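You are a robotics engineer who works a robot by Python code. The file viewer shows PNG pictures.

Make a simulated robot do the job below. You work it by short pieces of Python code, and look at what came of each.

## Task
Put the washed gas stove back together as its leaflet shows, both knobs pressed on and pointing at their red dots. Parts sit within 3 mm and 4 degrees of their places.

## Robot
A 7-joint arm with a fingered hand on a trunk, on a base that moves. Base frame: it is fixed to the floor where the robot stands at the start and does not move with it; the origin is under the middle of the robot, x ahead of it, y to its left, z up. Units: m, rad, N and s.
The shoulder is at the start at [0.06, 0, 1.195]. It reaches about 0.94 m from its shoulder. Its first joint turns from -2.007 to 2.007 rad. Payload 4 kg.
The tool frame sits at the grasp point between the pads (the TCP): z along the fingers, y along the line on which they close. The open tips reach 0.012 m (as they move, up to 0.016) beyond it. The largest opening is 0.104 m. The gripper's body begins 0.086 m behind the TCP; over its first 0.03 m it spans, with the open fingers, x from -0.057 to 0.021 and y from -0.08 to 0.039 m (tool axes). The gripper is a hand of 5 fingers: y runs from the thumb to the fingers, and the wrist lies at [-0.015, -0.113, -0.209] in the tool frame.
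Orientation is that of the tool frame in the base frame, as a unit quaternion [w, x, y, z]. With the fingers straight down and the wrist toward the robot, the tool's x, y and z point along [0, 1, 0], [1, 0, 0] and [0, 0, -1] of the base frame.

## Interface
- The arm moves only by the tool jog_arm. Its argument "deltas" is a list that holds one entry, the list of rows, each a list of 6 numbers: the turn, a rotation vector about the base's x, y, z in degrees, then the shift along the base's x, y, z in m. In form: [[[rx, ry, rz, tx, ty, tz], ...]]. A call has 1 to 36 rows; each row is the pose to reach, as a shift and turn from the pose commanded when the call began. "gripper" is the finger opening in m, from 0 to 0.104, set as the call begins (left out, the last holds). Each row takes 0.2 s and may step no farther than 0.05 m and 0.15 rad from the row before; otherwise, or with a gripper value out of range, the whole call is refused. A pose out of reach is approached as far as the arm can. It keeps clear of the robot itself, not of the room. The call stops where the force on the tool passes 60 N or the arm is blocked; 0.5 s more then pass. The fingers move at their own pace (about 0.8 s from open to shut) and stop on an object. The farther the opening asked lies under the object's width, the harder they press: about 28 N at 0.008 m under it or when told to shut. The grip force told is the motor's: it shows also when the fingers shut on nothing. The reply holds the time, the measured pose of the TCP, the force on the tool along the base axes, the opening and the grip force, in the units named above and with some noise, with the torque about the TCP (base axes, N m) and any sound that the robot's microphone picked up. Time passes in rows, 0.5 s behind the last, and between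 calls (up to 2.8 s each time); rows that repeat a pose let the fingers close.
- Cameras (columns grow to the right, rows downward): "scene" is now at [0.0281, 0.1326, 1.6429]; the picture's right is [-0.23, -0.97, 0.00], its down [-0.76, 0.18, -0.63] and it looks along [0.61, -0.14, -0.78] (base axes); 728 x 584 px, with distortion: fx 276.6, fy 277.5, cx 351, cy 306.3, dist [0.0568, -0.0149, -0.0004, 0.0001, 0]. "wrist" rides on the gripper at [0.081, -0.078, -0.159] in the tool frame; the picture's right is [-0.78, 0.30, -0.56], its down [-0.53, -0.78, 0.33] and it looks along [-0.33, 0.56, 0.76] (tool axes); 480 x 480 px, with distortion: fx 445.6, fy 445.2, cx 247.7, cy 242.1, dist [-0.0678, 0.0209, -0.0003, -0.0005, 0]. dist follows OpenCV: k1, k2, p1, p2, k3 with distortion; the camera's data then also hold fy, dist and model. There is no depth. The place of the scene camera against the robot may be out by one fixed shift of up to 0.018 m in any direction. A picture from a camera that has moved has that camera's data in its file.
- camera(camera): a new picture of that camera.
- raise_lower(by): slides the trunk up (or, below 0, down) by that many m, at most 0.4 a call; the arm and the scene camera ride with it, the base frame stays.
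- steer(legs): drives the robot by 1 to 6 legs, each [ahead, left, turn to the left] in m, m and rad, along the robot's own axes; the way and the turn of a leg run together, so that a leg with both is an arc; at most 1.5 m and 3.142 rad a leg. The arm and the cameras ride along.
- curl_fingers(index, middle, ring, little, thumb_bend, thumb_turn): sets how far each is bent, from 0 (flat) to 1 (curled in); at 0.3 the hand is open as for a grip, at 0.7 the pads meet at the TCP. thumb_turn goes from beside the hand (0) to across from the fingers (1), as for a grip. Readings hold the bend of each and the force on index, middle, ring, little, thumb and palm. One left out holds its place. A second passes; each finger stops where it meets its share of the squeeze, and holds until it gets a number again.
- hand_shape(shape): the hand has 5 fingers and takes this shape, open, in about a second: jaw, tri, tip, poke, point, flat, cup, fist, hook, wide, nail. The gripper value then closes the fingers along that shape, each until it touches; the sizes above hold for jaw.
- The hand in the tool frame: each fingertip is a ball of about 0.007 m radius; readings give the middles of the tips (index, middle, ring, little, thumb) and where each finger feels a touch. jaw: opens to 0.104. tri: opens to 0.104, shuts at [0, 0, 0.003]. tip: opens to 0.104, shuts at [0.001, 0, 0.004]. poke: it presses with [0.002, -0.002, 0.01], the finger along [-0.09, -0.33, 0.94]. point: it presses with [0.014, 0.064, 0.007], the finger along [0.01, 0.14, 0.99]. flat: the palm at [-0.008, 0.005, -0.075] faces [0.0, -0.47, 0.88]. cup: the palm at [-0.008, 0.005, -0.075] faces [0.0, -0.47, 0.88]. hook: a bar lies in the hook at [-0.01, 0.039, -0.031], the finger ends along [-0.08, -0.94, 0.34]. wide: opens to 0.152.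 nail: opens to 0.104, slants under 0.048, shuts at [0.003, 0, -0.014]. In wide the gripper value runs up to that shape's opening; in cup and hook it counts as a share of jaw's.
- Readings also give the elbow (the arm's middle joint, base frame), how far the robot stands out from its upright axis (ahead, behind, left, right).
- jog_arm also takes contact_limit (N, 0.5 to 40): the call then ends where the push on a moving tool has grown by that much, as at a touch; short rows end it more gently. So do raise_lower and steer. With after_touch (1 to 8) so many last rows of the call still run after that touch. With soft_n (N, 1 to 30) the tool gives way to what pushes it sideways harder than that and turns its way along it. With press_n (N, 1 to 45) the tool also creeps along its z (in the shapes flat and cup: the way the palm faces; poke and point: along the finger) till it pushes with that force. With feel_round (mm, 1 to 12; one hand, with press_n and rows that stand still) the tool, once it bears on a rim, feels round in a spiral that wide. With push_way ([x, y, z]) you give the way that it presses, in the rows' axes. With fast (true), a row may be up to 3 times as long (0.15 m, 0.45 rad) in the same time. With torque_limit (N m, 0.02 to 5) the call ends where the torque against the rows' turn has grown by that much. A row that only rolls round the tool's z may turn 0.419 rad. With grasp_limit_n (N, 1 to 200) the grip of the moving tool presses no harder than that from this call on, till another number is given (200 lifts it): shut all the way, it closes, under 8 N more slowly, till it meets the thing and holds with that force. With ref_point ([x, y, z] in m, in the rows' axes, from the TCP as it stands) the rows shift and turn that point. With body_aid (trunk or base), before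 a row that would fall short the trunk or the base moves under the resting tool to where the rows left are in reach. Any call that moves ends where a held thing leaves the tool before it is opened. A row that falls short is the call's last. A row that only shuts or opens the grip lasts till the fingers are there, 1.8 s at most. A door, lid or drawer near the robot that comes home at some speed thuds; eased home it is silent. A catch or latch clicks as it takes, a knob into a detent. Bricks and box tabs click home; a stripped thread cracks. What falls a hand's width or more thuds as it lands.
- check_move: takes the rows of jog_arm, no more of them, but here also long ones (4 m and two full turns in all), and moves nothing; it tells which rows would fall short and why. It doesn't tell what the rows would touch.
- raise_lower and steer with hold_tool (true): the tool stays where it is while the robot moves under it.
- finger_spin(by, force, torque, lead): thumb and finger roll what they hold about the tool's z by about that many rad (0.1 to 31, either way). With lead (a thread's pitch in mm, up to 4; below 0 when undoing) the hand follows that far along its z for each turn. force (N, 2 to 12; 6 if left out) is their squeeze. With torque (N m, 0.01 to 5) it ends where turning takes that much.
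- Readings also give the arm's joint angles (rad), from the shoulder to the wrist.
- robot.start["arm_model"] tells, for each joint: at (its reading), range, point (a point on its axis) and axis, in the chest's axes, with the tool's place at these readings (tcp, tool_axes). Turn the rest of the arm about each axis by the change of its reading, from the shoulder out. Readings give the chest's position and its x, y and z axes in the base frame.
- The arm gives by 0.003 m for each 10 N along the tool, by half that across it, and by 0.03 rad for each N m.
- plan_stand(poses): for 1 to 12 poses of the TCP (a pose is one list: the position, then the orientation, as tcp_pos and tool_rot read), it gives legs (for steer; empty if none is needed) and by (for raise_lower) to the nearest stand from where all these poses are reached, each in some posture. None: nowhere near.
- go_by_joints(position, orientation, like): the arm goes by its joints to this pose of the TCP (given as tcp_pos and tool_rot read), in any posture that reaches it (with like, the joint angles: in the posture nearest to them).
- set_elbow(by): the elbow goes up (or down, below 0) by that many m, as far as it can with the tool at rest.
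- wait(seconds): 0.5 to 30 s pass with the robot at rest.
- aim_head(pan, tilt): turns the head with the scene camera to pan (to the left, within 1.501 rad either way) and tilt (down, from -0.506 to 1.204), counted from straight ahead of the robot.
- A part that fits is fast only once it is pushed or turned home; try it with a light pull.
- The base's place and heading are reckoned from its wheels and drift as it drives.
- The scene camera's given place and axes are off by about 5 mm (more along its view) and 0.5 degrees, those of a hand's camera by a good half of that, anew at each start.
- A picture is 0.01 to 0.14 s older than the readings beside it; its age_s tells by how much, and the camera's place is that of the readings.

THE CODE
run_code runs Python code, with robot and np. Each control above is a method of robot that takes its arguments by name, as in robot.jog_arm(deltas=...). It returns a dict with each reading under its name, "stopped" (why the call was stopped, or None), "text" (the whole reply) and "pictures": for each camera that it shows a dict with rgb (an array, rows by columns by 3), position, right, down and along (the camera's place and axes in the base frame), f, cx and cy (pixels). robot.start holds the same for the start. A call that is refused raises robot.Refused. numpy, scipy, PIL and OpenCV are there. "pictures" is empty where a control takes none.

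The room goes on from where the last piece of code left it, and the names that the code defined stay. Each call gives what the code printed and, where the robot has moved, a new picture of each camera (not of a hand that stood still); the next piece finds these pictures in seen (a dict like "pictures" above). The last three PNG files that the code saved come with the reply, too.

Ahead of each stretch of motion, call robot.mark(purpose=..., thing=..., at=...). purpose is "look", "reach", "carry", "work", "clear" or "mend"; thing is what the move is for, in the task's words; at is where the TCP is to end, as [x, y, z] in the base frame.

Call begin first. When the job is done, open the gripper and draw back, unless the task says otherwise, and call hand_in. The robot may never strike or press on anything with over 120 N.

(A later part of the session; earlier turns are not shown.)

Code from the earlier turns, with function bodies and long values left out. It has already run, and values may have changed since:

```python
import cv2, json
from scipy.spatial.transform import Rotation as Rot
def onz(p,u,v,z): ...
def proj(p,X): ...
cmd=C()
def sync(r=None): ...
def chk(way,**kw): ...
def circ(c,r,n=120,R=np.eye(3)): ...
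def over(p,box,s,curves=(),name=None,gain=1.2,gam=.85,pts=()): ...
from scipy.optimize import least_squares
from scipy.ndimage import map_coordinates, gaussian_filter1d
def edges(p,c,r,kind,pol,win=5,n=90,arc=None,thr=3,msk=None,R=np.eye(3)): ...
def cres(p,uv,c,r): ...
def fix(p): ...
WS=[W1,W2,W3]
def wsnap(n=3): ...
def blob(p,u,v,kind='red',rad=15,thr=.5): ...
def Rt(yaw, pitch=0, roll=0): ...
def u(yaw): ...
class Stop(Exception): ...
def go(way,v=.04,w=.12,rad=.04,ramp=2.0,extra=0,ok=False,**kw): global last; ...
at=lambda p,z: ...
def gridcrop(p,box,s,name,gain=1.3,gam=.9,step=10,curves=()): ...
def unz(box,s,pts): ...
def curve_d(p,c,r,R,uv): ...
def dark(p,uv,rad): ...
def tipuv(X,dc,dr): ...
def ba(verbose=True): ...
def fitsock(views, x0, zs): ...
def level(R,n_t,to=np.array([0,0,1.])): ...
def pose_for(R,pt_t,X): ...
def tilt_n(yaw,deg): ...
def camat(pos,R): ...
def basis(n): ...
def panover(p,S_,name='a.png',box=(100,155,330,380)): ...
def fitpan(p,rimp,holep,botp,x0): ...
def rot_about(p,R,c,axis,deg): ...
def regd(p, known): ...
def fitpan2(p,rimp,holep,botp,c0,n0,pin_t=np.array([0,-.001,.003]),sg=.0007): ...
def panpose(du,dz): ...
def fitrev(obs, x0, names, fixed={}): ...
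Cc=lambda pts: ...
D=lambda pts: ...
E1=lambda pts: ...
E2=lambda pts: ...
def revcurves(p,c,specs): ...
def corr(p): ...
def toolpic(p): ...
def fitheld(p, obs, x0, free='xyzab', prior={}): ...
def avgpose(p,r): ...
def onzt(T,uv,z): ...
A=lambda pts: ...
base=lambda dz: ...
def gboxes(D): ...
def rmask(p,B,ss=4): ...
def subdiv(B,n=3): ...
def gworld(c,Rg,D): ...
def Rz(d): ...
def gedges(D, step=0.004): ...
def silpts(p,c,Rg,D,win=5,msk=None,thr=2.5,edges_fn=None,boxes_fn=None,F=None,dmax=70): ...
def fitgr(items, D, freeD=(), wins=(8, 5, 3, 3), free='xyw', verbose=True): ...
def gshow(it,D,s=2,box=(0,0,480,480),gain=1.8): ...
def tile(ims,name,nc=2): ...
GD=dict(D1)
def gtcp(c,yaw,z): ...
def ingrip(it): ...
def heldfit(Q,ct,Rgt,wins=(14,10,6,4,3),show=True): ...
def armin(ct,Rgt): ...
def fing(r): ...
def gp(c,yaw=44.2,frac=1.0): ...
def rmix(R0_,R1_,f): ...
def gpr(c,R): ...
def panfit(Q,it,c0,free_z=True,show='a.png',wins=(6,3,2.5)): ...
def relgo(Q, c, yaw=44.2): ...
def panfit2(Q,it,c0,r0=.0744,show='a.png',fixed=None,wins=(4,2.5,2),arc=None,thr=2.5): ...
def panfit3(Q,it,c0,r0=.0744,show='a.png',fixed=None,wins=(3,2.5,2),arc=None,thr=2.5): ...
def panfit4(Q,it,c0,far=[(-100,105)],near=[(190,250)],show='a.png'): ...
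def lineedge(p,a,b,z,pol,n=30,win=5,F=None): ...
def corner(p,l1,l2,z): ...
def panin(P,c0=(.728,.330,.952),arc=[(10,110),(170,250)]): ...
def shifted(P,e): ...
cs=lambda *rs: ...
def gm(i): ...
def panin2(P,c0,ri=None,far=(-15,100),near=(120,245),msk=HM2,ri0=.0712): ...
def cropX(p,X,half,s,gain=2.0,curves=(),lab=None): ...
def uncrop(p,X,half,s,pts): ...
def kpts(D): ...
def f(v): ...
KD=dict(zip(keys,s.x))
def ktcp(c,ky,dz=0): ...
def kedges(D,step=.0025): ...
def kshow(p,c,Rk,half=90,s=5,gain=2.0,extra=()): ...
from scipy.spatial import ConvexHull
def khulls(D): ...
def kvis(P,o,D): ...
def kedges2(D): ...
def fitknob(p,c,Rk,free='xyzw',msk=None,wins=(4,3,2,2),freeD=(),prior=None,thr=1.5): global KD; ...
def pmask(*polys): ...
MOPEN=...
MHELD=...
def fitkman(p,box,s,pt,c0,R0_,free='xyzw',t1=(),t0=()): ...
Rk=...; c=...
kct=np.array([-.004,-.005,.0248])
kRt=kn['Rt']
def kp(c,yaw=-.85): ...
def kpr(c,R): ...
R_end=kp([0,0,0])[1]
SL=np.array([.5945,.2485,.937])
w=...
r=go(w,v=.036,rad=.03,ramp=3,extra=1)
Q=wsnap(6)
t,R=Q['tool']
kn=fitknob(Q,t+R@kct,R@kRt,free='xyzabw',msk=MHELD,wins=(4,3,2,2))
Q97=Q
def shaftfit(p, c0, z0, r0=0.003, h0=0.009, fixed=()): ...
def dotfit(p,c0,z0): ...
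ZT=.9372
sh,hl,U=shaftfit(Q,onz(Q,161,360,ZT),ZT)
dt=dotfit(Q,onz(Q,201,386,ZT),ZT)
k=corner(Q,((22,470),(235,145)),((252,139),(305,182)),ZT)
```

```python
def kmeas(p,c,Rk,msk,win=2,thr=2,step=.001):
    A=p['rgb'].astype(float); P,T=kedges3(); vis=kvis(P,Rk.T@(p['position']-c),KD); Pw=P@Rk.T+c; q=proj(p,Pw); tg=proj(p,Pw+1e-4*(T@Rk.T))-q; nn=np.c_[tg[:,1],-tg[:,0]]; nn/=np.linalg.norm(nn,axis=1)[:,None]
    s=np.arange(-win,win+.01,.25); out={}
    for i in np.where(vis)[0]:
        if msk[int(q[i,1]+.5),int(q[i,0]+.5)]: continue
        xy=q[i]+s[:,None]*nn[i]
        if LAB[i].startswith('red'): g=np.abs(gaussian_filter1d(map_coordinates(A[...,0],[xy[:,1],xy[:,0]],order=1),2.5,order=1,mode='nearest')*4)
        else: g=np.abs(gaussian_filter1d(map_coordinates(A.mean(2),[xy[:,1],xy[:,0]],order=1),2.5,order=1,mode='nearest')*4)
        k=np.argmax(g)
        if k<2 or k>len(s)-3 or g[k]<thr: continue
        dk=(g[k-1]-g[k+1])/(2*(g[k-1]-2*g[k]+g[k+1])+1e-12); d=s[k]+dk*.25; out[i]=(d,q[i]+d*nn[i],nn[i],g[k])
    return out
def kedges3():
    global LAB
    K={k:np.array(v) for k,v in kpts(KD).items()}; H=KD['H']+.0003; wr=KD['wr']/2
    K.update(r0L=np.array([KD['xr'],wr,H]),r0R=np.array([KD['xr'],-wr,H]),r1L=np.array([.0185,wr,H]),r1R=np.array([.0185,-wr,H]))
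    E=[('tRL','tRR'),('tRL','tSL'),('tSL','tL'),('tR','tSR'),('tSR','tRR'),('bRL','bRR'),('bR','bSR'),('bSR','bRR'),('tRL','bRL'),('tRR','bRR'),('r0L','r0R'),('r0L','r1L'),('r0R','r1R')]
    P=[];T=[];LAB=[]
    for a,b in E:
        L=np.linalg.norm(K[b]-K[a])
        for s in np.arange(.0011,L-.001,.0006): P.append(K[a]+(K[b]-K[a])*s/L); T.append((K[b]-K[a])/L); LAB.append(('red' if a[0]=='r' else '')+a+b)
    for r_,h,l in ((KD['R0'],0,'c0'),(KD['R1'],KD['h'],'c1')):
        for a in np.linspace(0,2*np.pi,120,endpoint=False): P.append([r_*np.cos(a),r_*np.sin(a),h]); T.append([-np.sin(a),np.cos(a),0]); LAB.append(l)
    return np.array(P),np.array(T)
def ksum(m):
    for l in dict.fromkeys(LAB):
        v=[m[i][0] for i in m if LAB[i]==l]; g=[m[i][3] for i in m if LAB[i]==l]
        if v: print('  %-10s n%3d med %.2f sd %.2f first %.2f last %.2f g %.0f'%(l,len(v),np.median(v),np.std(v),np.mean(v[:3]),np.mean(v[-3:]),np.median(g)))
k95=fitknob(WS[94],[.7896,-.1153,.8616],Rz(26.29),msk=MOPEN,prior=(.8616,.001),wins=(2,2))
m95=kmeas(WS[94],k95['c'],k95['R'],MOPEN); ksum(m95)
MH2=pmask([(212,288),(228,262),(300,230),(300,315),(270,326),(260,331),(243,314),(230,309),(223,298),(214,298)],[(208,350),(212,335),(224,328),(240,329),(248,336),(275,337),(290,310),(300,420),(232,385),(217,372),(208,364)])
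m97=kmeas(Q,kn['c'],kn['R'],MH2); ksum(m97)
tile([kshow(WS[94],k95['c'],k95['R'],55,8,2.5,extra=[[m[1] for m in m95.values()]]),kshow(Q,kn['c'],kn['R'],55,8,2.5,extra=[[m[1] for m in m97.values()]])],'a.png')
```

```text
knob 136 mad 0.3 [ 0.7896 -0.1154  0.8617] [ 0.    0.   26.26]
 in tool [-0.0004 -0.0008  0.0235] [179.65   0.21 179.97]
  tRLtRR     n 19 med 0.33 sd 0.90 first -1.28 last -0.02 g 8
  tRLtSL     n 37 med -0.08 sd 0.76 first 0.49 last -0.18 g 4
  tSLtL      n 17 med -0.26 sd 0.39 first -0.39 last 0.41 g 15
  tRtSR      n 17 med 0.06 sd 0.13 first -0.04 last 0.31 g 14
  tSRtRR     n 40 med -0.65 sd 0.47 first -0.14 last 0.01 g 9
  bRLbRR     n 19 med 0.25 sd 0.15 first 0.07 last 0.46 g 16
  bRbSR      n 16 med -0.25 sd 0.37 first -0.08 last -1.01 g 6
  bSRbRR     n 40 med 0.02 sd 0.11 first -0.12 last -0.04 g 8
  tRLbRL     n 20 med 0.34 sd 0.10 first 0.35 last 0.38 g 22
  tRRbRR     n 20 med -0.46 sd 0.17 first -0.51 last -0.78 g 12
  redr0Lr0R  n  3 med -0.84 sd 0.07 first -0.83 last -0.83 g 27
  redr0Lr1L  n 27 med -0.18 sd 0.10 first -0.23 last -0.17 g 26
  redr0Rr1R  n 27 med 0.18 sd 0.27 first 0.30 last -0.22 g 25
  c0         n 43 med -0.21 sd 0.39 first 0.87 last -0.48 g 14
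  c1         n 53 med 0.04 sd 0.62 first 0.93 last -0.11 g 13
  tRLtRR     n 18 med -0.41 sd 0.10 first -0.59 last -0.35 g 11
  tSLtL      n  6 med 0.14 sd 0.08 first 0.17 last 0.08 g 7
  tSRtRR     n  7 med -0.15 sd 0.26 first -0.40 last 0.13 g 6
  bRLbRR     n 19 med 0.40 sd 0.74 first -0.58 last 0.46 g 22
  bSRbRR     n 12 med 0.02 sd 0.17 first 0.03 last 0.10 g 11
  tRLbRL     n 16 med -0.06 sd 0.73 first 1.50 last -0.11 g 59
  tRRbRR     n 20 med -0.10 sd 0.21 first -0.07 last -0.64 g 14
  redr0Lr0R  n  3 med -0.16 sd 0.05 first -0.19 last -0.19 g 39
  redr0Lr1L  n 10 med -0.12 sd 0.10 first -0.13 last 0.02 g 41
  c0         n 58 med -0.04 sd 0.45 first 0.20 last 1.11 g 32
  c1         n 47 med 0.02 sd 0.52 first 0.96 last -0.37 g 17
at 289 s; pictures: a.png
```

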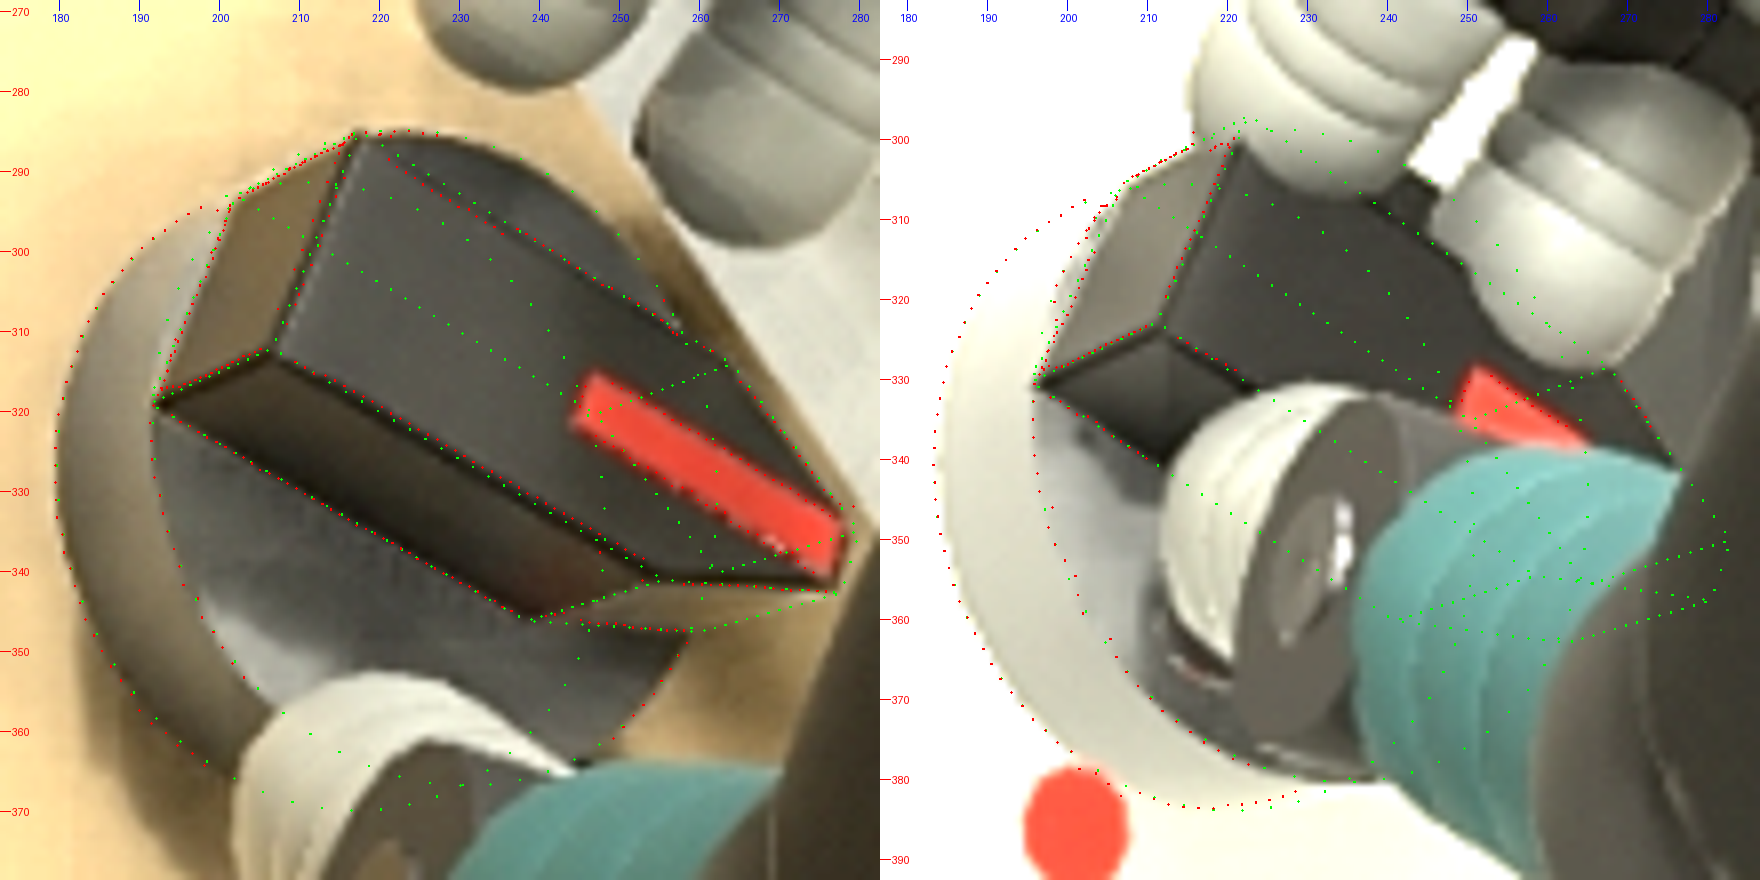

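```python
kct,kRt=kn['ct'],kn['Rt']; SHK=sh[:2]-k; K97=k.copy()
def krel(Q,c,yaw=-.8):
    t,R=Q['tool']; p1,R1=kp(c,yaw); return (cmd.p+(p1-t),R1@R.T@cmd.R)
tg=krel(Q,[sh[0],sh[1],.9505]); print(tg[0]-cmd.p)
r=go([tg],v=.014,w=.03,contact_limit=3,extra=1,ok=True); fing(r)
Q=wsnap(6); t,R=Q['tool']
kn=fitknob(Q,t+R@kct,R@kRt,free='xyzabw',msk=MH2,wins=(3,2,2))
def lineX(p,A,B,z,**kw):
    a,b=proj(p,[list(A)+[z],list(B)+[z]]); return lineedge(p,a,b,z,0,**kw)
def cornerFL(p,z,k0=K97,y0=.215):
    ex=u(-.85)[:2]; ey=u(89.15)[:2]
    m1,v1=lineX(p,k0-ey*(k0[1]-y0),k0-ey*.01,z,n=50); m2,v2=lineX(p,k0+ex*.008,k0+ex*.055,z); s=np.linalg.solve(np.c_[v1,-v2],m2-m1); return m1+s[0]*v1
k2=cornerFL(Q,ZT); print('shaft',k2+SHK,'knob-shaft',kn['c'][:2]-k2-SHK)
over(Q,(0,0,480,480),2,[proj(Q,[list(k2)+[ZT]]),proj(Q,circ(list(k2+SHK)+[ZT],.0187))],'a.png',1.3,1)
```

```text
[-0.002  -0.0002 -0.0504]
{'stopped': None, 'time_s': 291.5, 'tcp_pos': [0.5888, 0.2505, 0.9741], 'ft_force': [0.8, 0.4, -0.6], 'ft_torque': [0.03, 0.01, -0.01], 'grip_width': 0.0048, 'grip_force': 27.8, 'finger forces': [11.5, 15.9, 0.0, 0.0, 27.2, 0.1], 'joint angles': [0.138, 0.998, 0.969, 1.787, -0.377, 0.351, -0.862]}
   touch [[0.0098, 0.0033, 0.0046], [-0.009, 0.0039, 0.0041], None, None, [0.0, -0.0094, 0.0024]]
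   joints allow a turn about the tool's z of [4.363, -2.793]
291.5 [0.69, 0.7, 1.0, 1.0, 0.64, 1.0] [11.5, 15.9, 0.0, 0.0, 27.2, 0.1] 27.8 None
[[0.0102, 0.007, 0.0039], [-0.0088, 0.0083, 0.004], [-0.0247, -0.0043, -0.0659], [-0.037, -0.005, -0.0713], [-0.0001, -0.0156, 0.0024]]
[[0.0098, 0.0033, 0.0046], [-0.009, 0.0039, 0.0041], None, None, [0.0, -0.0094, 0.0024]]
W98 tcp [0.5887 0.2529 0.9764] err mm [ 0.5  0.1 -0. ] deg [ 0.29  0.01 -0.11]
knob 85 mad 0.35 [0.5937 0.2488 0.9504] [-0.36  0.17  0.79]
 in tool [-0.0049 -0.0055  0.0258] [ 177.      0.18 -178.25]
line [0.5608 0.307 ] angle 89.0 rms mm 0.06
line [0.5938 0.4481] angle -0.61 rms mm 0.07
shaft [0.5939 0.2505] knob-shaft [-0.0002 -0.0017]
at 292 s; pictures: scene, wrist, a.png
```

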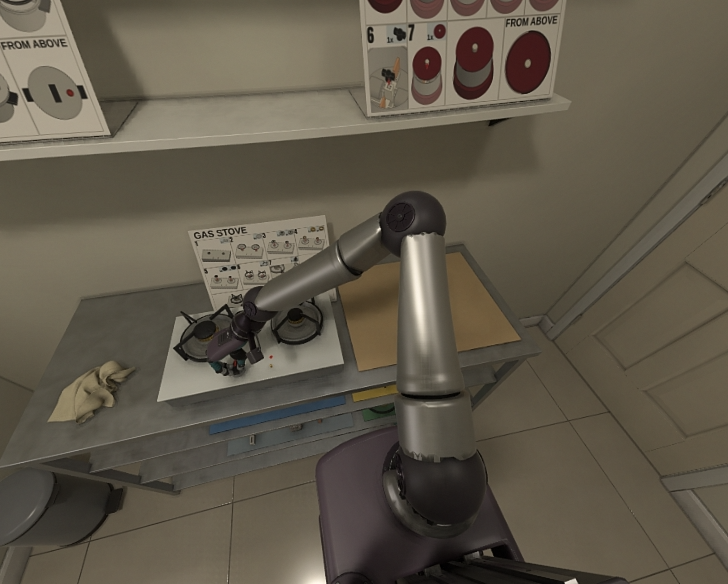

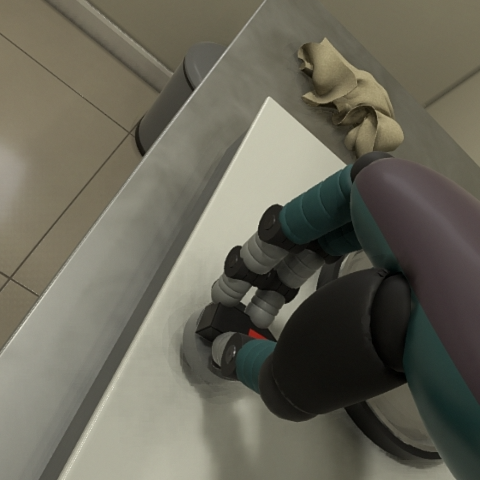

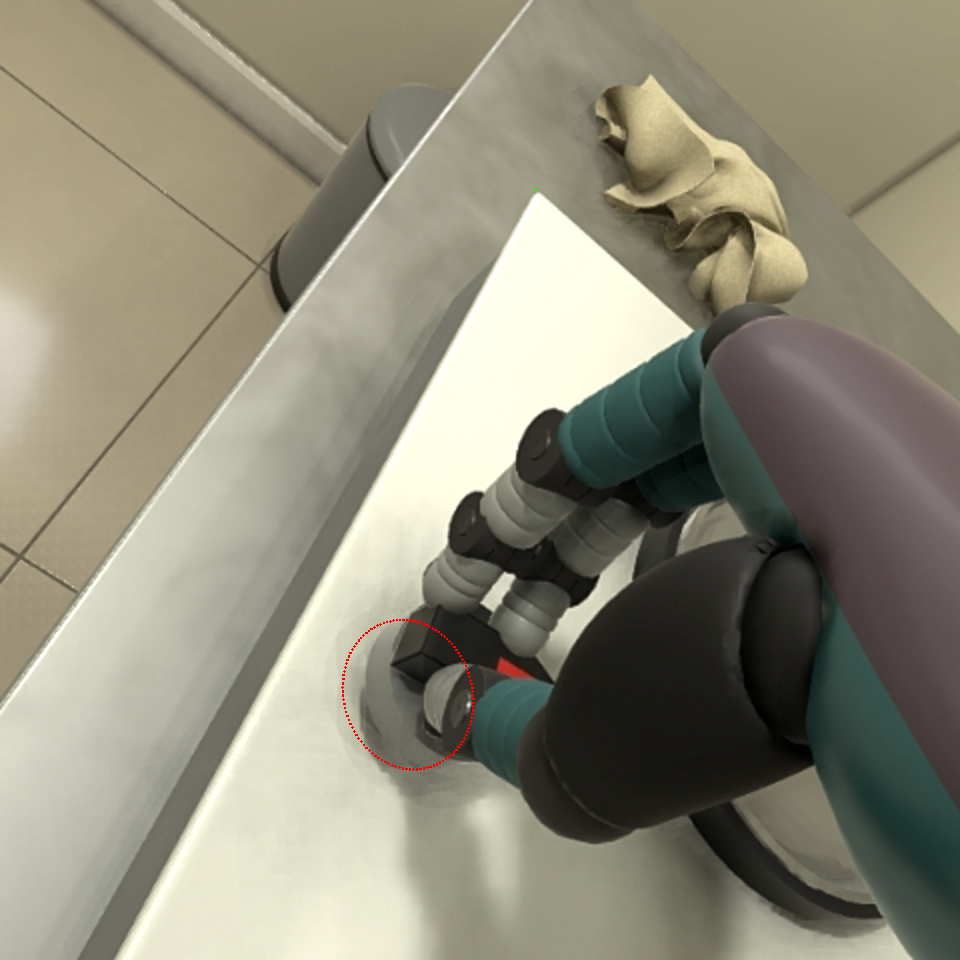

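```python
MHAND=pmask([(178,345),(195,305),(208,285),(222,250),(262,205),(350,160),(385,148),(480,185),(480,480),(455,480),(404,385),(345,412),(300,428),(270,418),(235,388),(200,390)])
def ringreg(p,c0,z=ZT,free='xy',yaw=44.8,msk=MHAND):
    it=dict(p=p,c=np.array([c0[0],c0[1],z]),R=Rz(yaw),msk=msk); fitgr([it],GD,(),wins=(7,4,3,2),free=free); return it
a=ringreg(Q97,[.7267,.3316]); b=ringreg(Q,[.7267,.3316])
print('shaft now',sh[:2]+(b['c']-a['c'])[:2],'knob',kn['c'])
a2=ringreg(Q97,a['c'],free='xyz'); b2=ringreg(Q,b['c'],free='xyz')
tile([gshow(a,GD,3,(270,240,480,480)),gshow(b,GD,3,(270,240,480,480)),kshow(Q,kn['c'],kn['R'],55,6,2.5,extra=[kn['U']])],'a.png',3)
```

```text
rms 0.47 mad 0.31 {}
63 [0.7281 0.3322 0.9372] [ 0.   0.  44.8]
rms 0.58 mad 0.62 {}
35 [0.7297 0.3333 0.9372] [ 0.   0.  44.8]
shaft now [0.5945 0.2501] knob [0.5937 0.2488 0.9504]
rms 0.49 mad 0.22 {}
64 [0.7245 0.3308 0.9407] [ 0.   0.  44.8]
rms 0.54 mad 0.23 {}
31 [0.7171 0.328  0.9479] [ 0.   0.  44.8]
at 292 s; pictures: a.png
```

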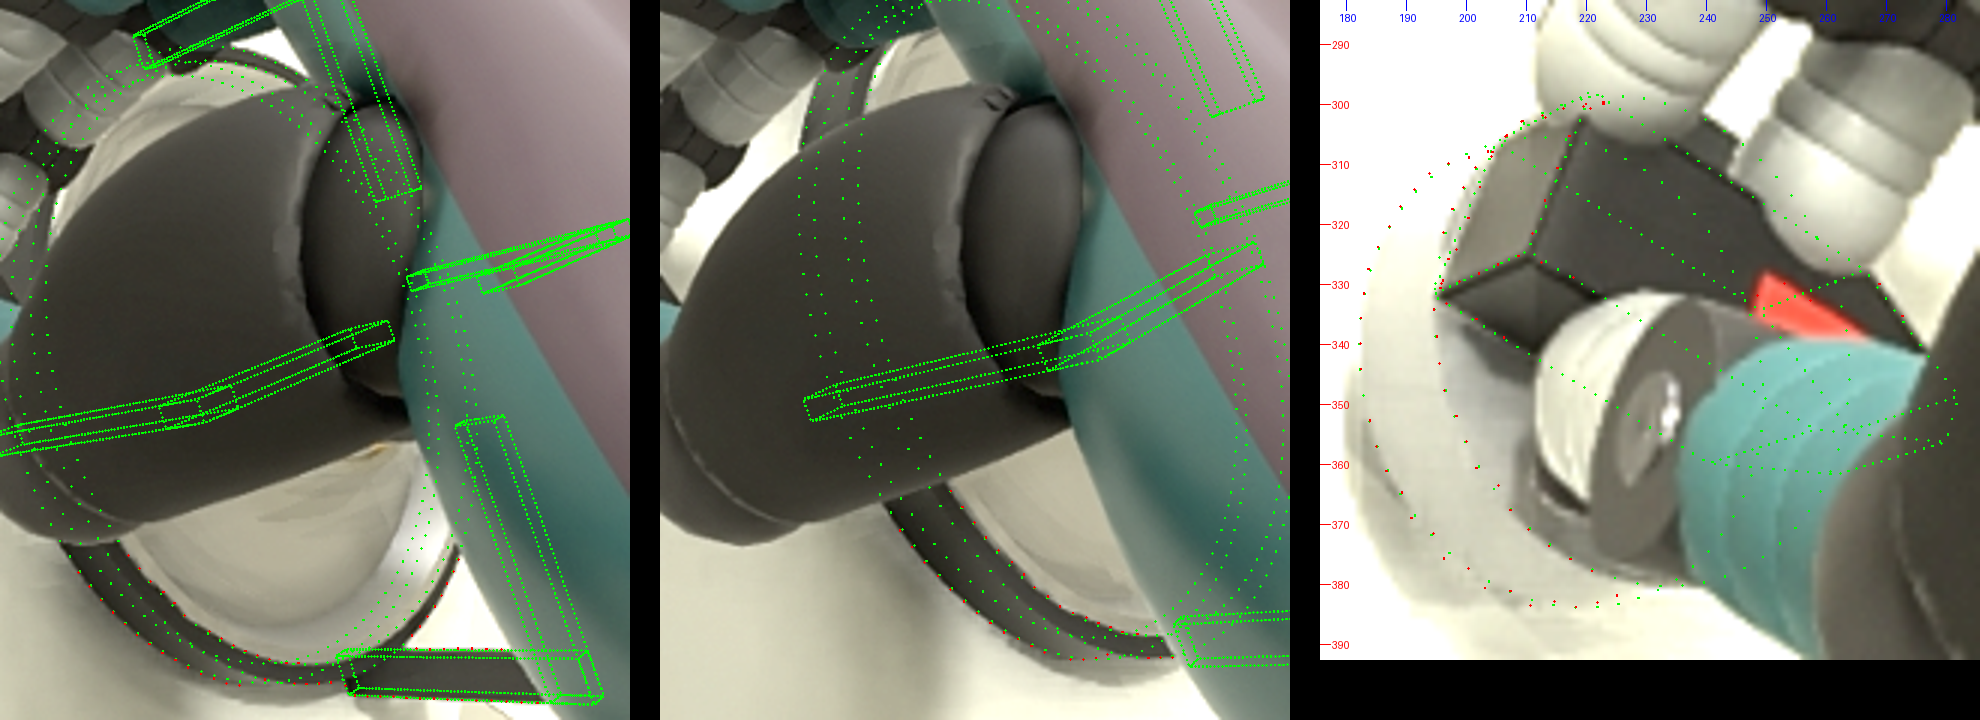

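```python
kct,kRt=kn['ct'],kn['Rt']
p1,R1=krel(Q,[.594,.2499,.9495]); print(p1-cmd.p)
robot.mark(purpose="work",thing="knob",at=[float(x) for x in p1-[0,0,.012]])
z_start=Q['tool'][0][2]
r=go([(p1,R1),(p1-[0,0,.013],R1)],v=.002,w=.02,rad=.0008,contact_limit=3,ok=True); fing(r); print(r['text'][-200:] if 'sound' in r['text'] else '')
Q=wsnap(6); t,R=Q['tool']
kn=fitknob(Q,t+R@kct,R@kRt,free='xyzabw',msk=MH2,wins=(3,2,2))
k2=cornerFL(Q,ZT); print('shaft',k2+SHK,'knob-shaft',kn['c'][:2]-k2-SHK)
kshow(Q,kn['c'],kn['R'],70,6,2.0,extra=[kn['U']]).save('a.png')
```

```text
[ 0.0003  0.0011 -0.0009]
{'stopped': "stopped in row 6: the force on the tool changed by as much as was asked; the commanded pose now lies on the row's line, as far along as the tool got", 'time_s': 293.3, 'tcp_pos': [0.5907, 0.2543, 0.9731], 'ft_force': [-0.1, -0.4, 1.0], 'ft_torque': [-0.01, -0.03, 0.01], 'grip_width': 0.0048, 'grip_force': 28.3, 'finger forces': [11.6, 15.3, 0.0, 0.0, 27.4, 0.1], 'joint angles': [0.126, 0.993, 0.953, 1.791, -0.372, 0.323, -0.841]}
   touch [[0.0103, 0.0037, 0.0042], [-0.0082, 0.0031, 0.0035], None, None, [-0.0002, -0.0108, 0.0032]]
   joints allow a turn about the tool's z of [1.745, -2.793]
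   stopped in row 6 the force on the tool changed by as much as was asked; the commanded pose now lies on the row's line, as far along as the tool got
293.3 [0.69, 0.7, 1.0, 1.0, 0.64, 1.0] [11.6, 15.3, 0.0, 0.0, 27.4, 0.1] 28.3 None
[[0.0102, 0.007, 0.0039], [-0.0084, 0.0066, 0.0033], [-0.0247, -0.0043, -0.0659], [-0.037, -0.005, -0.0713], [0.0008, -0.0151, 0.003]]
[[0.0103, 0.0037, 0.0042], [-0.0082, 0.0031, 0.0035], None, None, [-0.0002, -0.0108, 0.0032]]

W99 tcp [0.5895 0.2547 0.9734] err mm [ 0. -0. -0.] deg [-0.  0. -0.]
knob 85 mad 0.27 [0.5939 0.2498 0.9484] [-0.38 -0.27 -1.62]
 in tool [-0.0044 -0.0061  0.0247] [ 176.85    0.71 -177.29]
line [0.5605 0.3068] angle 89.03 rms mm 0.08
line [0.5934 0.4466] angle -0.67 rms mm 0.06
shaft [0.5935 0.249 ] knob-shaft [0.0004 0.0008]
at 293 s; pictures: scene, wrist, a.png
```

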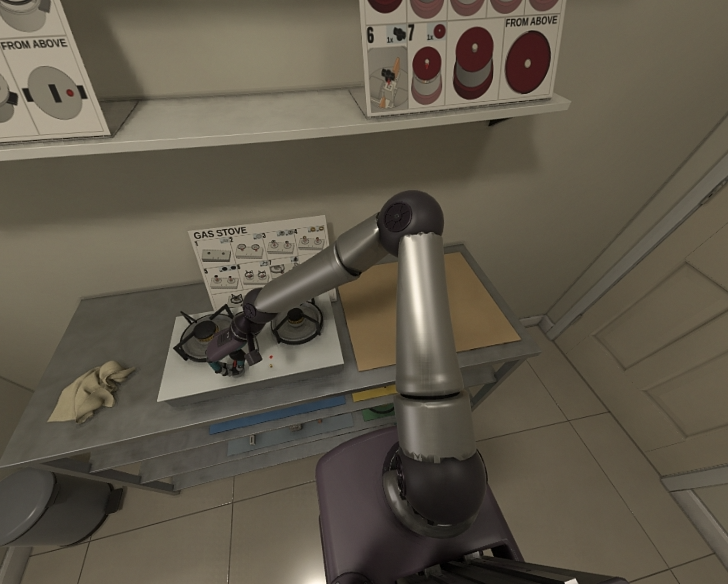

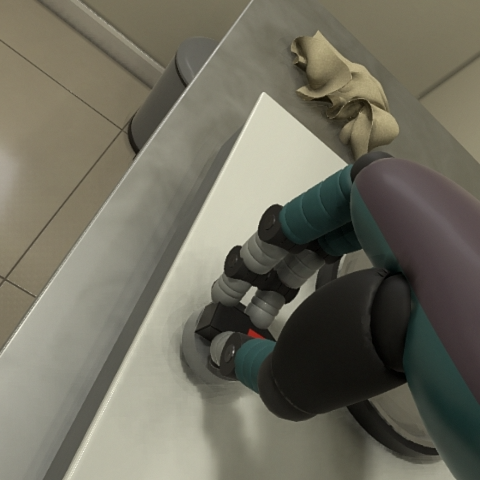

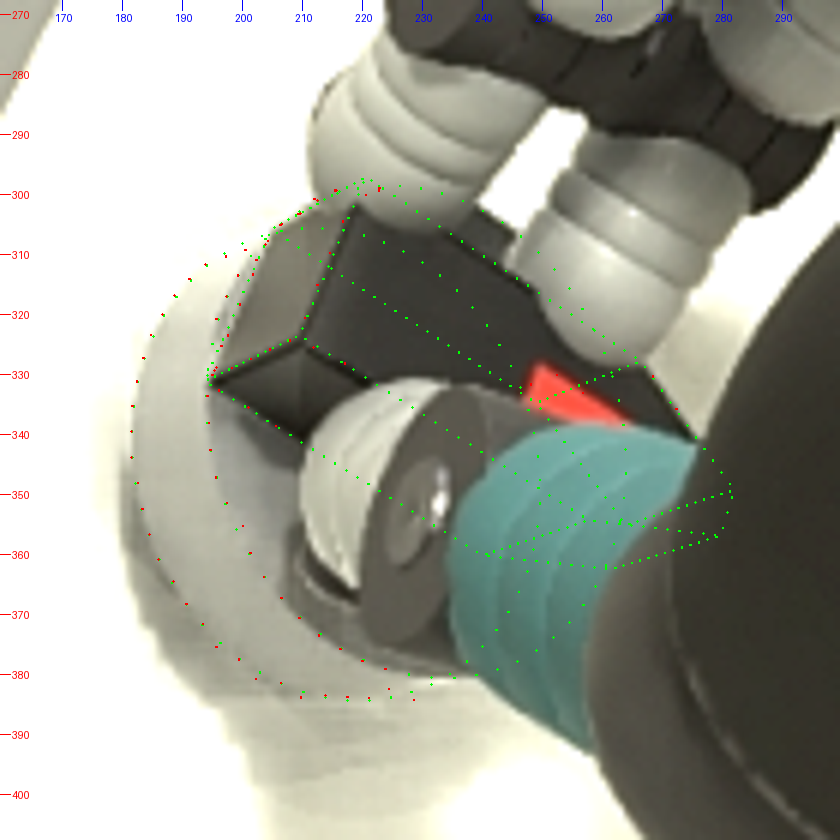

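```python
r=robot.jog_arm(deltas=[[[0]*6]*8],press_n=20,feel_round=3,push_way=[0,0,-1]); last=r; print(r['text']); sync()
Q=wsnap(6); t,R=Q['tool']
kn=fitknob(Q,t+R@kn['ct'],R@kn['Rt'],free='xyzabw',msk=MH2,wins=(6,4,3,2,2))
k2=cornerFL(Q,ZT); print('shaft',k2+SHK,'knob-shaft',kn['c'][:2]-k2-SHK)
kshow(Q,kn['c'],kn['R'],70,6,2.0,extra=[kn['U']]).save('a.png')
```

```text
time_s: 296.1
tcp_pos: [0.5909, 0.2552, 0.9627]
tool_rot: [-0.01, -0.005, 1.0, 0.015]
ft_force: [-1.7, -3.2, 5.3]
mean force: [-1.07, -1.47, 7.9]
ft_torque: [0.0, -0.04, -0.09]
grip_width: 0.0046
grip_force: 28.1
shape: tri
bend: [0.68, 0.71, 1.0, 1.0, 0.64, 0.99]
finger forces: [16.6, 11.1, 0.0, 0.1, 30.9, 0.0]
fingertips: [[0.0105, 0.0091, 0.0035], [-0.0092, 0.0049, 0.0043], [-0.0247, -0.0043, -0.0659], [-0.037, -0.005, -0.0713], [0.0037, -0.0145, 0.0029]]
touch: [[0.0107, 0.0062, 0.0036], [-0.0079, 0.0012, 0.0033], -, -, [0.0037, -0.0116, 0.003]]
joint angles: [0.099, 1.005, 0.925, 1.772, -0.372, 0.33, -0.829]
elbow: [0.5316, -0.1323, 1.3787]
joints allow a turn about the tool's z of: [4.363, -2.793]
the tool went since the first touch: [0.0016, 0.0, -0.0082]
trunk travel left (down, up): [-0.774, 0.216]
robot x, y, heading: [0.1786, -0.1069, 0.003]
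stands out: [0.492, 0.276, 0.405, 0.276]
chest position: [0.1793, -0.1071, 1.193]
chest axes: [[1.0, 0.0059, -0.0012], [-0.0059, 1.0, -0.0005], [0.0012, 0.0005, 1.0]]
head pan, tilt: [-0.229, 0.894]
heard: snap
stopped in row 8: it sank and bears again, or is held from two sides; the commanded pose is now the measured one
W100 tcp [0.5898 0.2541 0.9634] err mm [0. 0. 0.] deg [0. 0. 0.]
knob 79 mad 0.14 [0.5915 0.2471 0.9399] [  0.    -0.34 -13.63]
 in tool [-0.002  -0.0077  0.0232] [ 178.56    1.81 -165.86]
line [0.5597 0.3065] angle -91.05 rms mm 0.07
line [0.593  0.4447] angle -0.69 rms mm 0.08
shaft [0.5929 0.2472] knob-shaft [-0.0014 -0.    ]
at 296 s; pictures: scene, wrist, a.png
```

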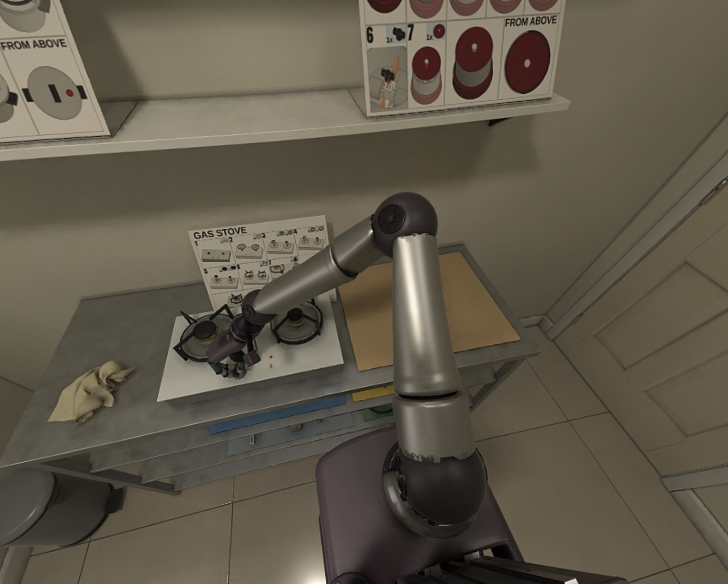

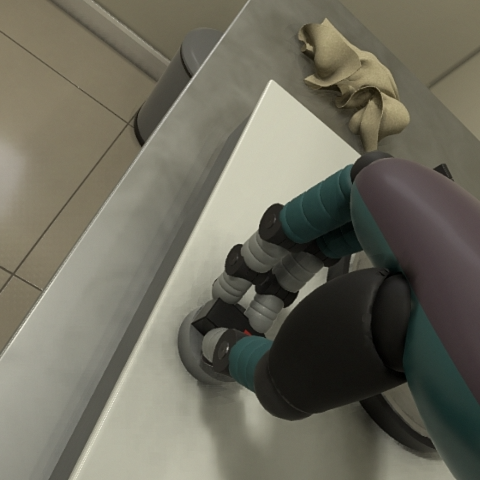

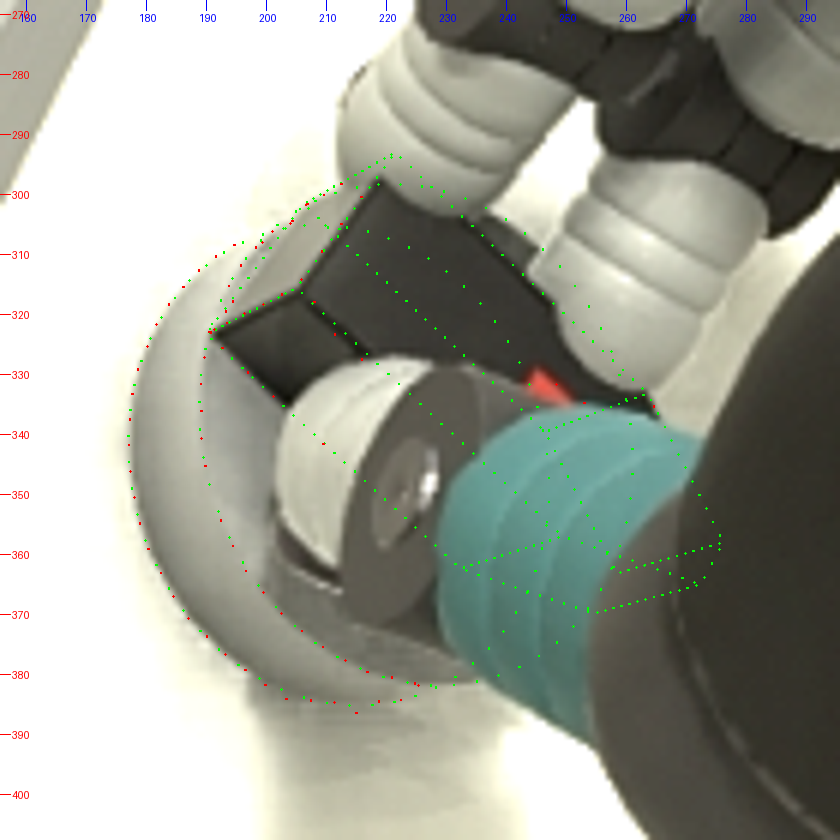

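```python
kn_on=kn
r=go([(cmd.p+[-.002,-.0013,.003],cmd.R)],v=.0015,ramp=1,extra=3,ok=True); fing(r)
Q=wsnap(6); t,R=Q['tool']
kn=fitknob(Q,kn['c'],kn['R'],free='xyzabw',msk=MH2,wins=(8,6,4,3,2,2))
k2=cornerFL(Q,ZT); print('shaft',k2+SHK,'knob-shaft',kn['c'][:2]-k2-SHK)
kshow(Q,kn['c'],kn['R'],70,6,2.0,extra=[kn['U']]).save('a.png')
```

```text
{'stopped': None, 'time_s': 297.6, 'tcp_pos': [0.5901, 0.2537, 0.9643], 'ft_force': [1.3, 0.5, -3.8], 'ft_torque': [0.03, -0.03, -0.01], 'grip_width': 0.004, 'grip_force': 28.4, 'finger forces': [15.6, 13.8, 0.0, 0.0, 28.1, 0.0], 'joint angles': [0.106, 1.002, 0.929, 1.78, -0.372, 0.323, -0.831]}
   mean force [2.55, 0.62, -2.61]
   touch [[0.0114, 0.0063, 0.0036], [-0.0065, 0.0016, 0.004], None, None, [0.0028, -0.0109, 0.0031]]
   joints allow a turn about the tool's z of [4.363, -2.793]
297.6 [0.67, 0.7, 1.0, 1.0, 0.64, 1.0] [15.6, 13.8, 0.0, 0.0, 28.1, 0.0] 28.4 [2.55, 0.62, -2.61]
[[0.0105, 0.0091, 0.0035], [-0.008, 0.0043, 0.0035], [-0.0247, -0.0043, -0.0659], [-0.037, -0.005, -0.0713], [0.0037, -0.0145, 0.0029]]
[[0.0114, 0.0063, 0.0036], [-0.0065, 0.0016, 0.004], None, None, [0.0028, -0.0109, 0.0031]]
W101 tcp [0.5888 0.2542 0.9648] err mm [ 1.   1.5 -1.7] deg [ 0.17 -0.21  0.06]
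knob 84 mad 0.21 [0.5915 0.2485 0.9382] [ -0.28  -0.07 -13.21]
 in tool [-0.003  -0.0067  0.0263] [ 178.06    1.37 -166.21]
line [0.5591 0.3065] angle 88.97 rms mm 0.08
line [0.5934 0.4464] angle -0.62 rms mm 0.07
shaft [0.5923 0.2488] knob-shaft [-0.0008 -0.0003]
at 298 s; pictures: scene, wrist, a.png
```

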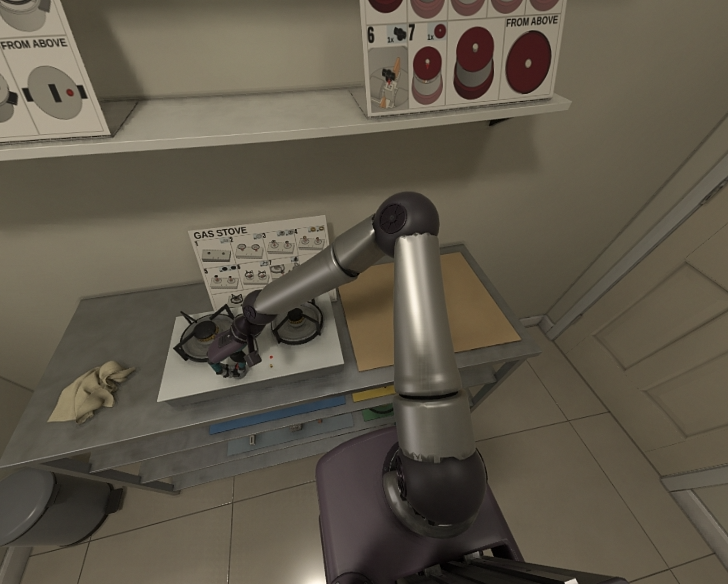

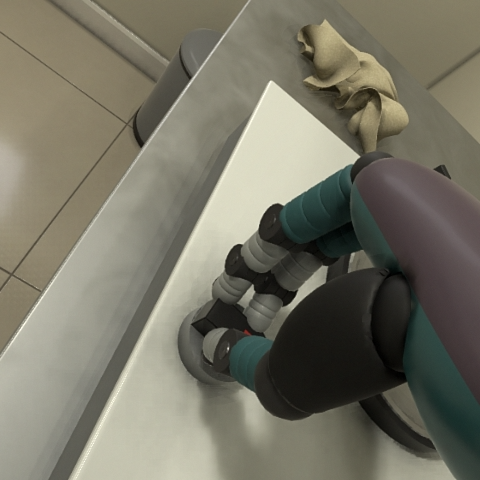

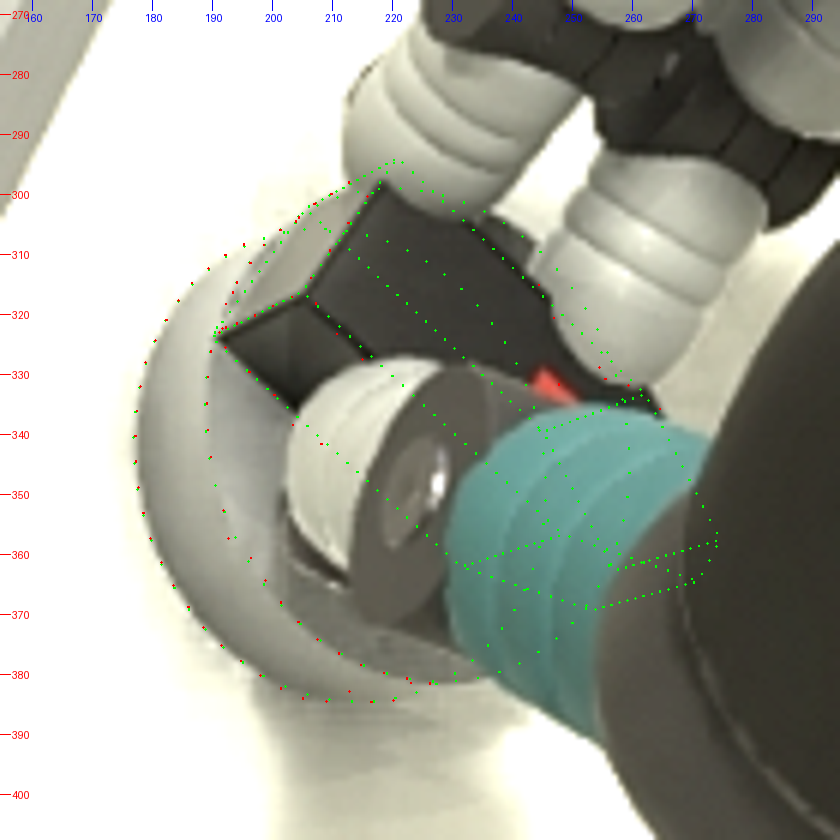

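```python
t,R=Q['tool']; ax=cmd.p+R@kn['ct']
p0=cmd.p+[.0004,0,-.0007]; ax=ax+[.0004,0,0]
way=[rot_about(p0,cmd.R,ax,[0,0,1],a_) for a_ in (2,6,10,12.5)]
robot.mark(purpose="work",thing="knob",at=[float(x) for x in way[-1][0]])
r=go(way,v=.002,w=.025,rad=.0002,extra=3,torque_limit=.2,ok=True); fing(r); print(r['text'][-200:])
Q=wsnap(6); t,R=Q['tool']
cands=[fitknob(Q,kn['c'],Rz(a_),free='xyzw',msk=MH2,wins=(6,4,3,2,2)) for a_ in (-13,-7,-1)]
tile([kshow(Q,c_['c'],c_['R'],55,6,2.0,extra=[c_['U']]) for c_ in cands],'a.png',3)
```

```text
{'stopped': None, 'time_s': 300.8, 'tcp_pos': [0.5899, 0.2537, 0.9637], 'ft_force': [4.4, 1.5, -0.7], 'ft_torque': [-0.01, -0.02, -0.06], 'grip_width': 0.004, 'grip_force': 27.7, 'finger forces': [15.7, 13.8, 0.1, 0.1, 28.2, 0.1], 'joint angles': [0.145, 1.108, 1.026, 1.691, -0.417, 0.524, -1.023]}
   mean force [3.19, 1.26, -1.26]
   touch [[0.0114, 0.0062, 0.0044], [-0.0067, 0.0011, 0.0027], None, None, [0.0035, -0.0112, 0.0034]]
   joints allow a turn about the tool's z of [4.538, -2.618]
300.8 [0.67, 0.71, 1.0, 1.0, 0.64, 0.99] [15.7, 13.8, 0.1, 0.1, 28.2, 0.1] 27.7 [3.19, 1.26, -1.26]
[[0.0105, 0.0091, 0.0035], [-0.0076, 0.005, 0.0023], [-0.0247, -0.0043, -0.0659], [-0.037, -0.005, -0.0713], [0.0037, -0.0145, 0.0029]]
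[[0.0114, 0.0062, 0.0044], [-0.0067, 0.0011, 0.0027], None, None, [0.0035, -0.0112, 0.0034]]

stands out: [0.517, 0.276, 0.406, 0.276]
chest position: [0.1822, -0.1056, 1.1939]
chest axes: [[1.0, 0.0059, -0.0023], [-0.0059, 1.0, -0.0013], [0.0023, 0.0013, 1.0]]
head pan, tilt: [-0.229, 0.894]
W102 tcp [0.5895 0.2528 0.9648] err mm [ 2.4  0.8 -0.9] deg [ 0.26 -0.28  0.25]
knob 75 mad 0.43 [0.5941 0.2489 0.9352] [  0.     0.   -25.14]
 in tool [-0.004  -0.0058  0.0294] [ 178.94    1.79 -141.59]
knob 82 mad 0.2 [0.5932 0.2473 0.9388] [ 0.    0.   -1.66]
 in tool [-0.0027 -0.0071  0.0258] [ 178.32    1.22 -165.07]
knob 83 mad 0.17 [0.5927 0.2463 0.9409] [ 0.    0.   -1.32]
 in tool [-0.002  -0.0079  0.0237] [ 178.31    1.21 -165.41]
at 301 s; pictures: scene, wrist, a.png
```

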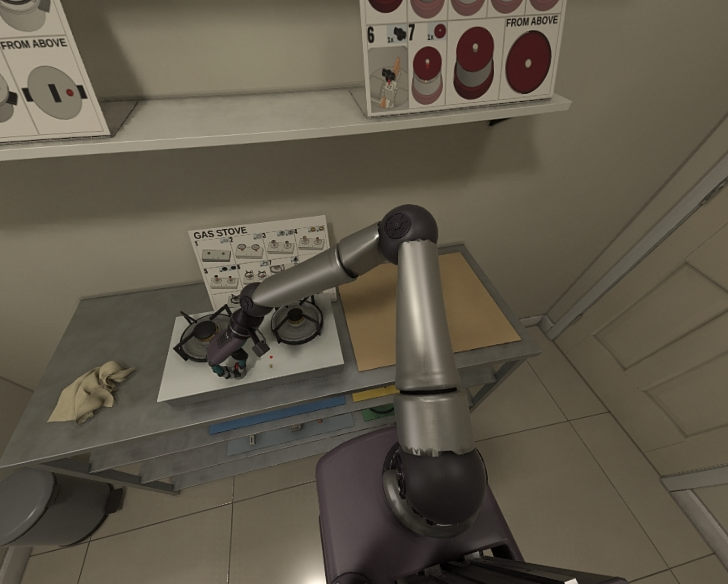

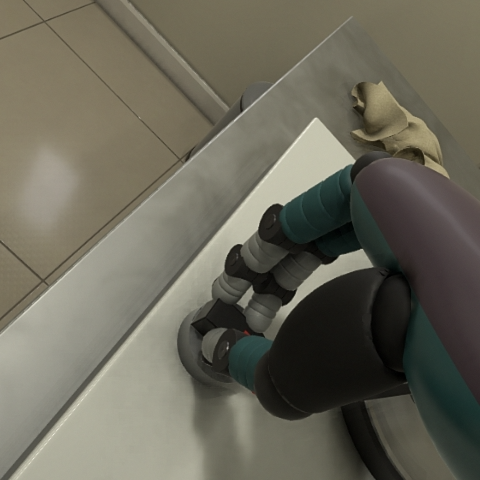

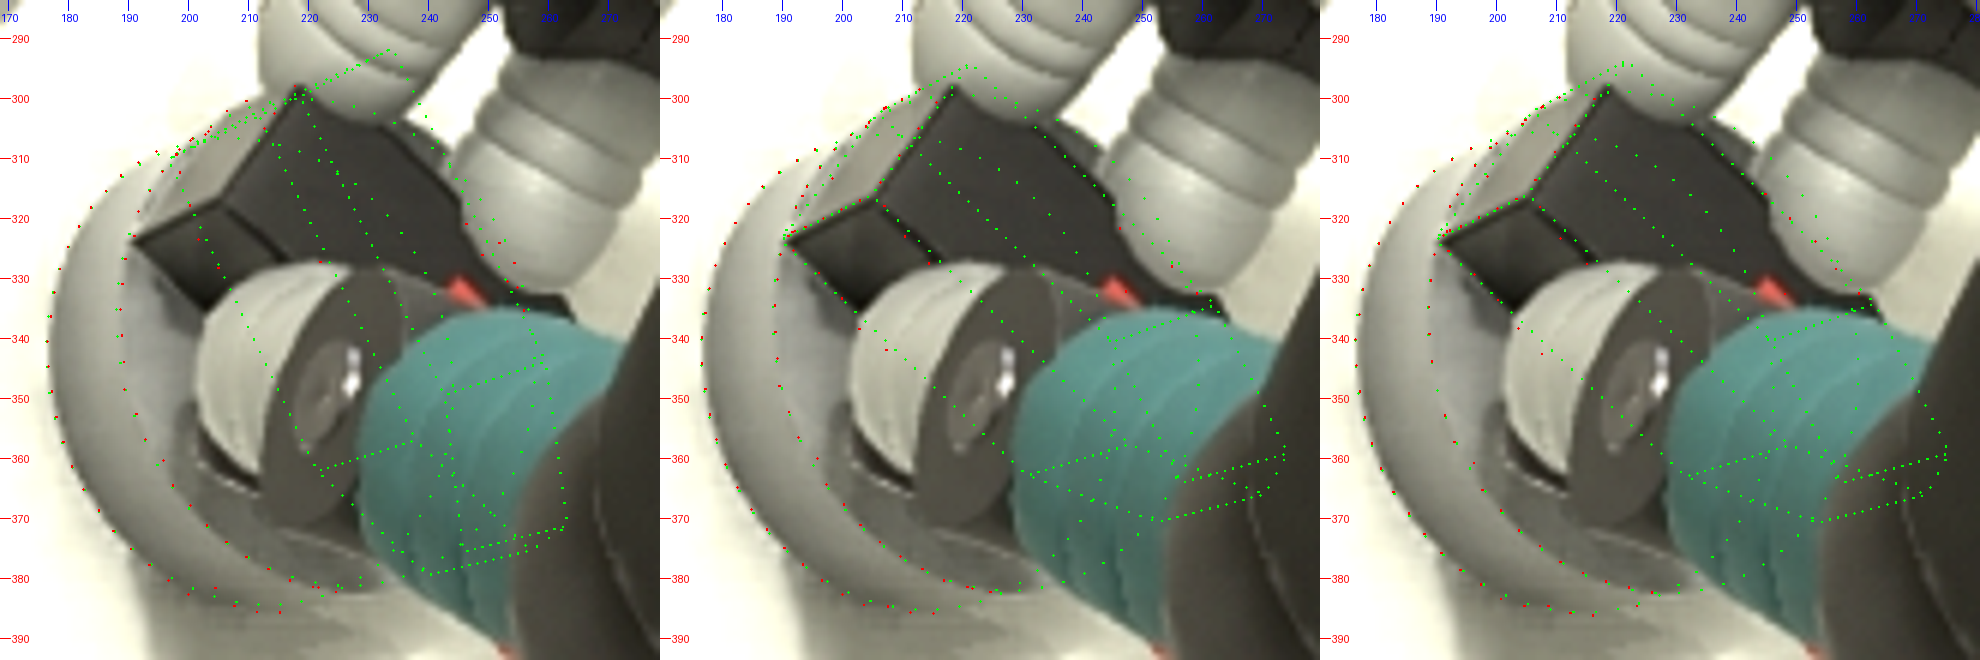

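```python
robot.mark(purpose="clear",thing="knob",at=[float(x) for x in cmd.p])
r=robot.jog_arm(deltas=[[[0]*6]],gripper=0.035); fing(r)
Q=wsnap(6); t,R=Q['tool']
cands=[fitknob(Q,[.5927,.2467,.9395],Rz(a_),free='xyzw',msk=MOPEN,wins=(6,4,3,2,2)) for a_ in (-6,-1,4)]
k2=cornerFL(Q,ZT)
tile([kshow(Q,c_['c'],c_['R'],55,6,2.0,extra=[c_['U']]) for c_ in cands],'a.png',3)
```

```text
303.1 [0.56, 0.57, 0.95, 0.96, 0.56, 1.0] [0.1, 0.0, 0.1, 0.0, 0.0, 0.1] 0.1 [0.52, -0.19, -0.43]
[[0.0083, 0.0243, 0.0042], [-0.0088, 0.025, 0.004], [-0.025, -0.0075, -0.0564], [-0.0368, -0.008, -0.0625], [-0.0005, -0.0258, 0.0038]]
None
W103 tcp [0.5881 0.2539 0.9642] err mm [ 1.1  1.9 -1.5] deg [ 0.22 -0.23  0.24]
knob 115 mad 0.2 [0.5917 0.2473 0.9401] [ 0.    0.   -1.19]
 in tool [-0.0023 -0.0081  0.0239] [ 178.34    1.26 -165.55]
knob 115 mad 0.2 [0.5917 0.2473 0.9401] [ 0.    0.   -1.19]
 in tool [-0.0023 -0.0081  0.0239] [ 178.34    1.26 -165.55]
knob 115 mad 0.2 [0.5917 0.2473 0.9401] [ 0.    0.   -1.19]
 in tool [-0.0023 -0.0081  0.0239] [ 178.34    1.26 -165.55]
line [0.5603 0.3055] angle 88.96 rms mm 0.05
line [0.5935 0.4461] angle 1.57 rms mm 1.42
at 303 s; pictures: scene, wrist, a.png
```

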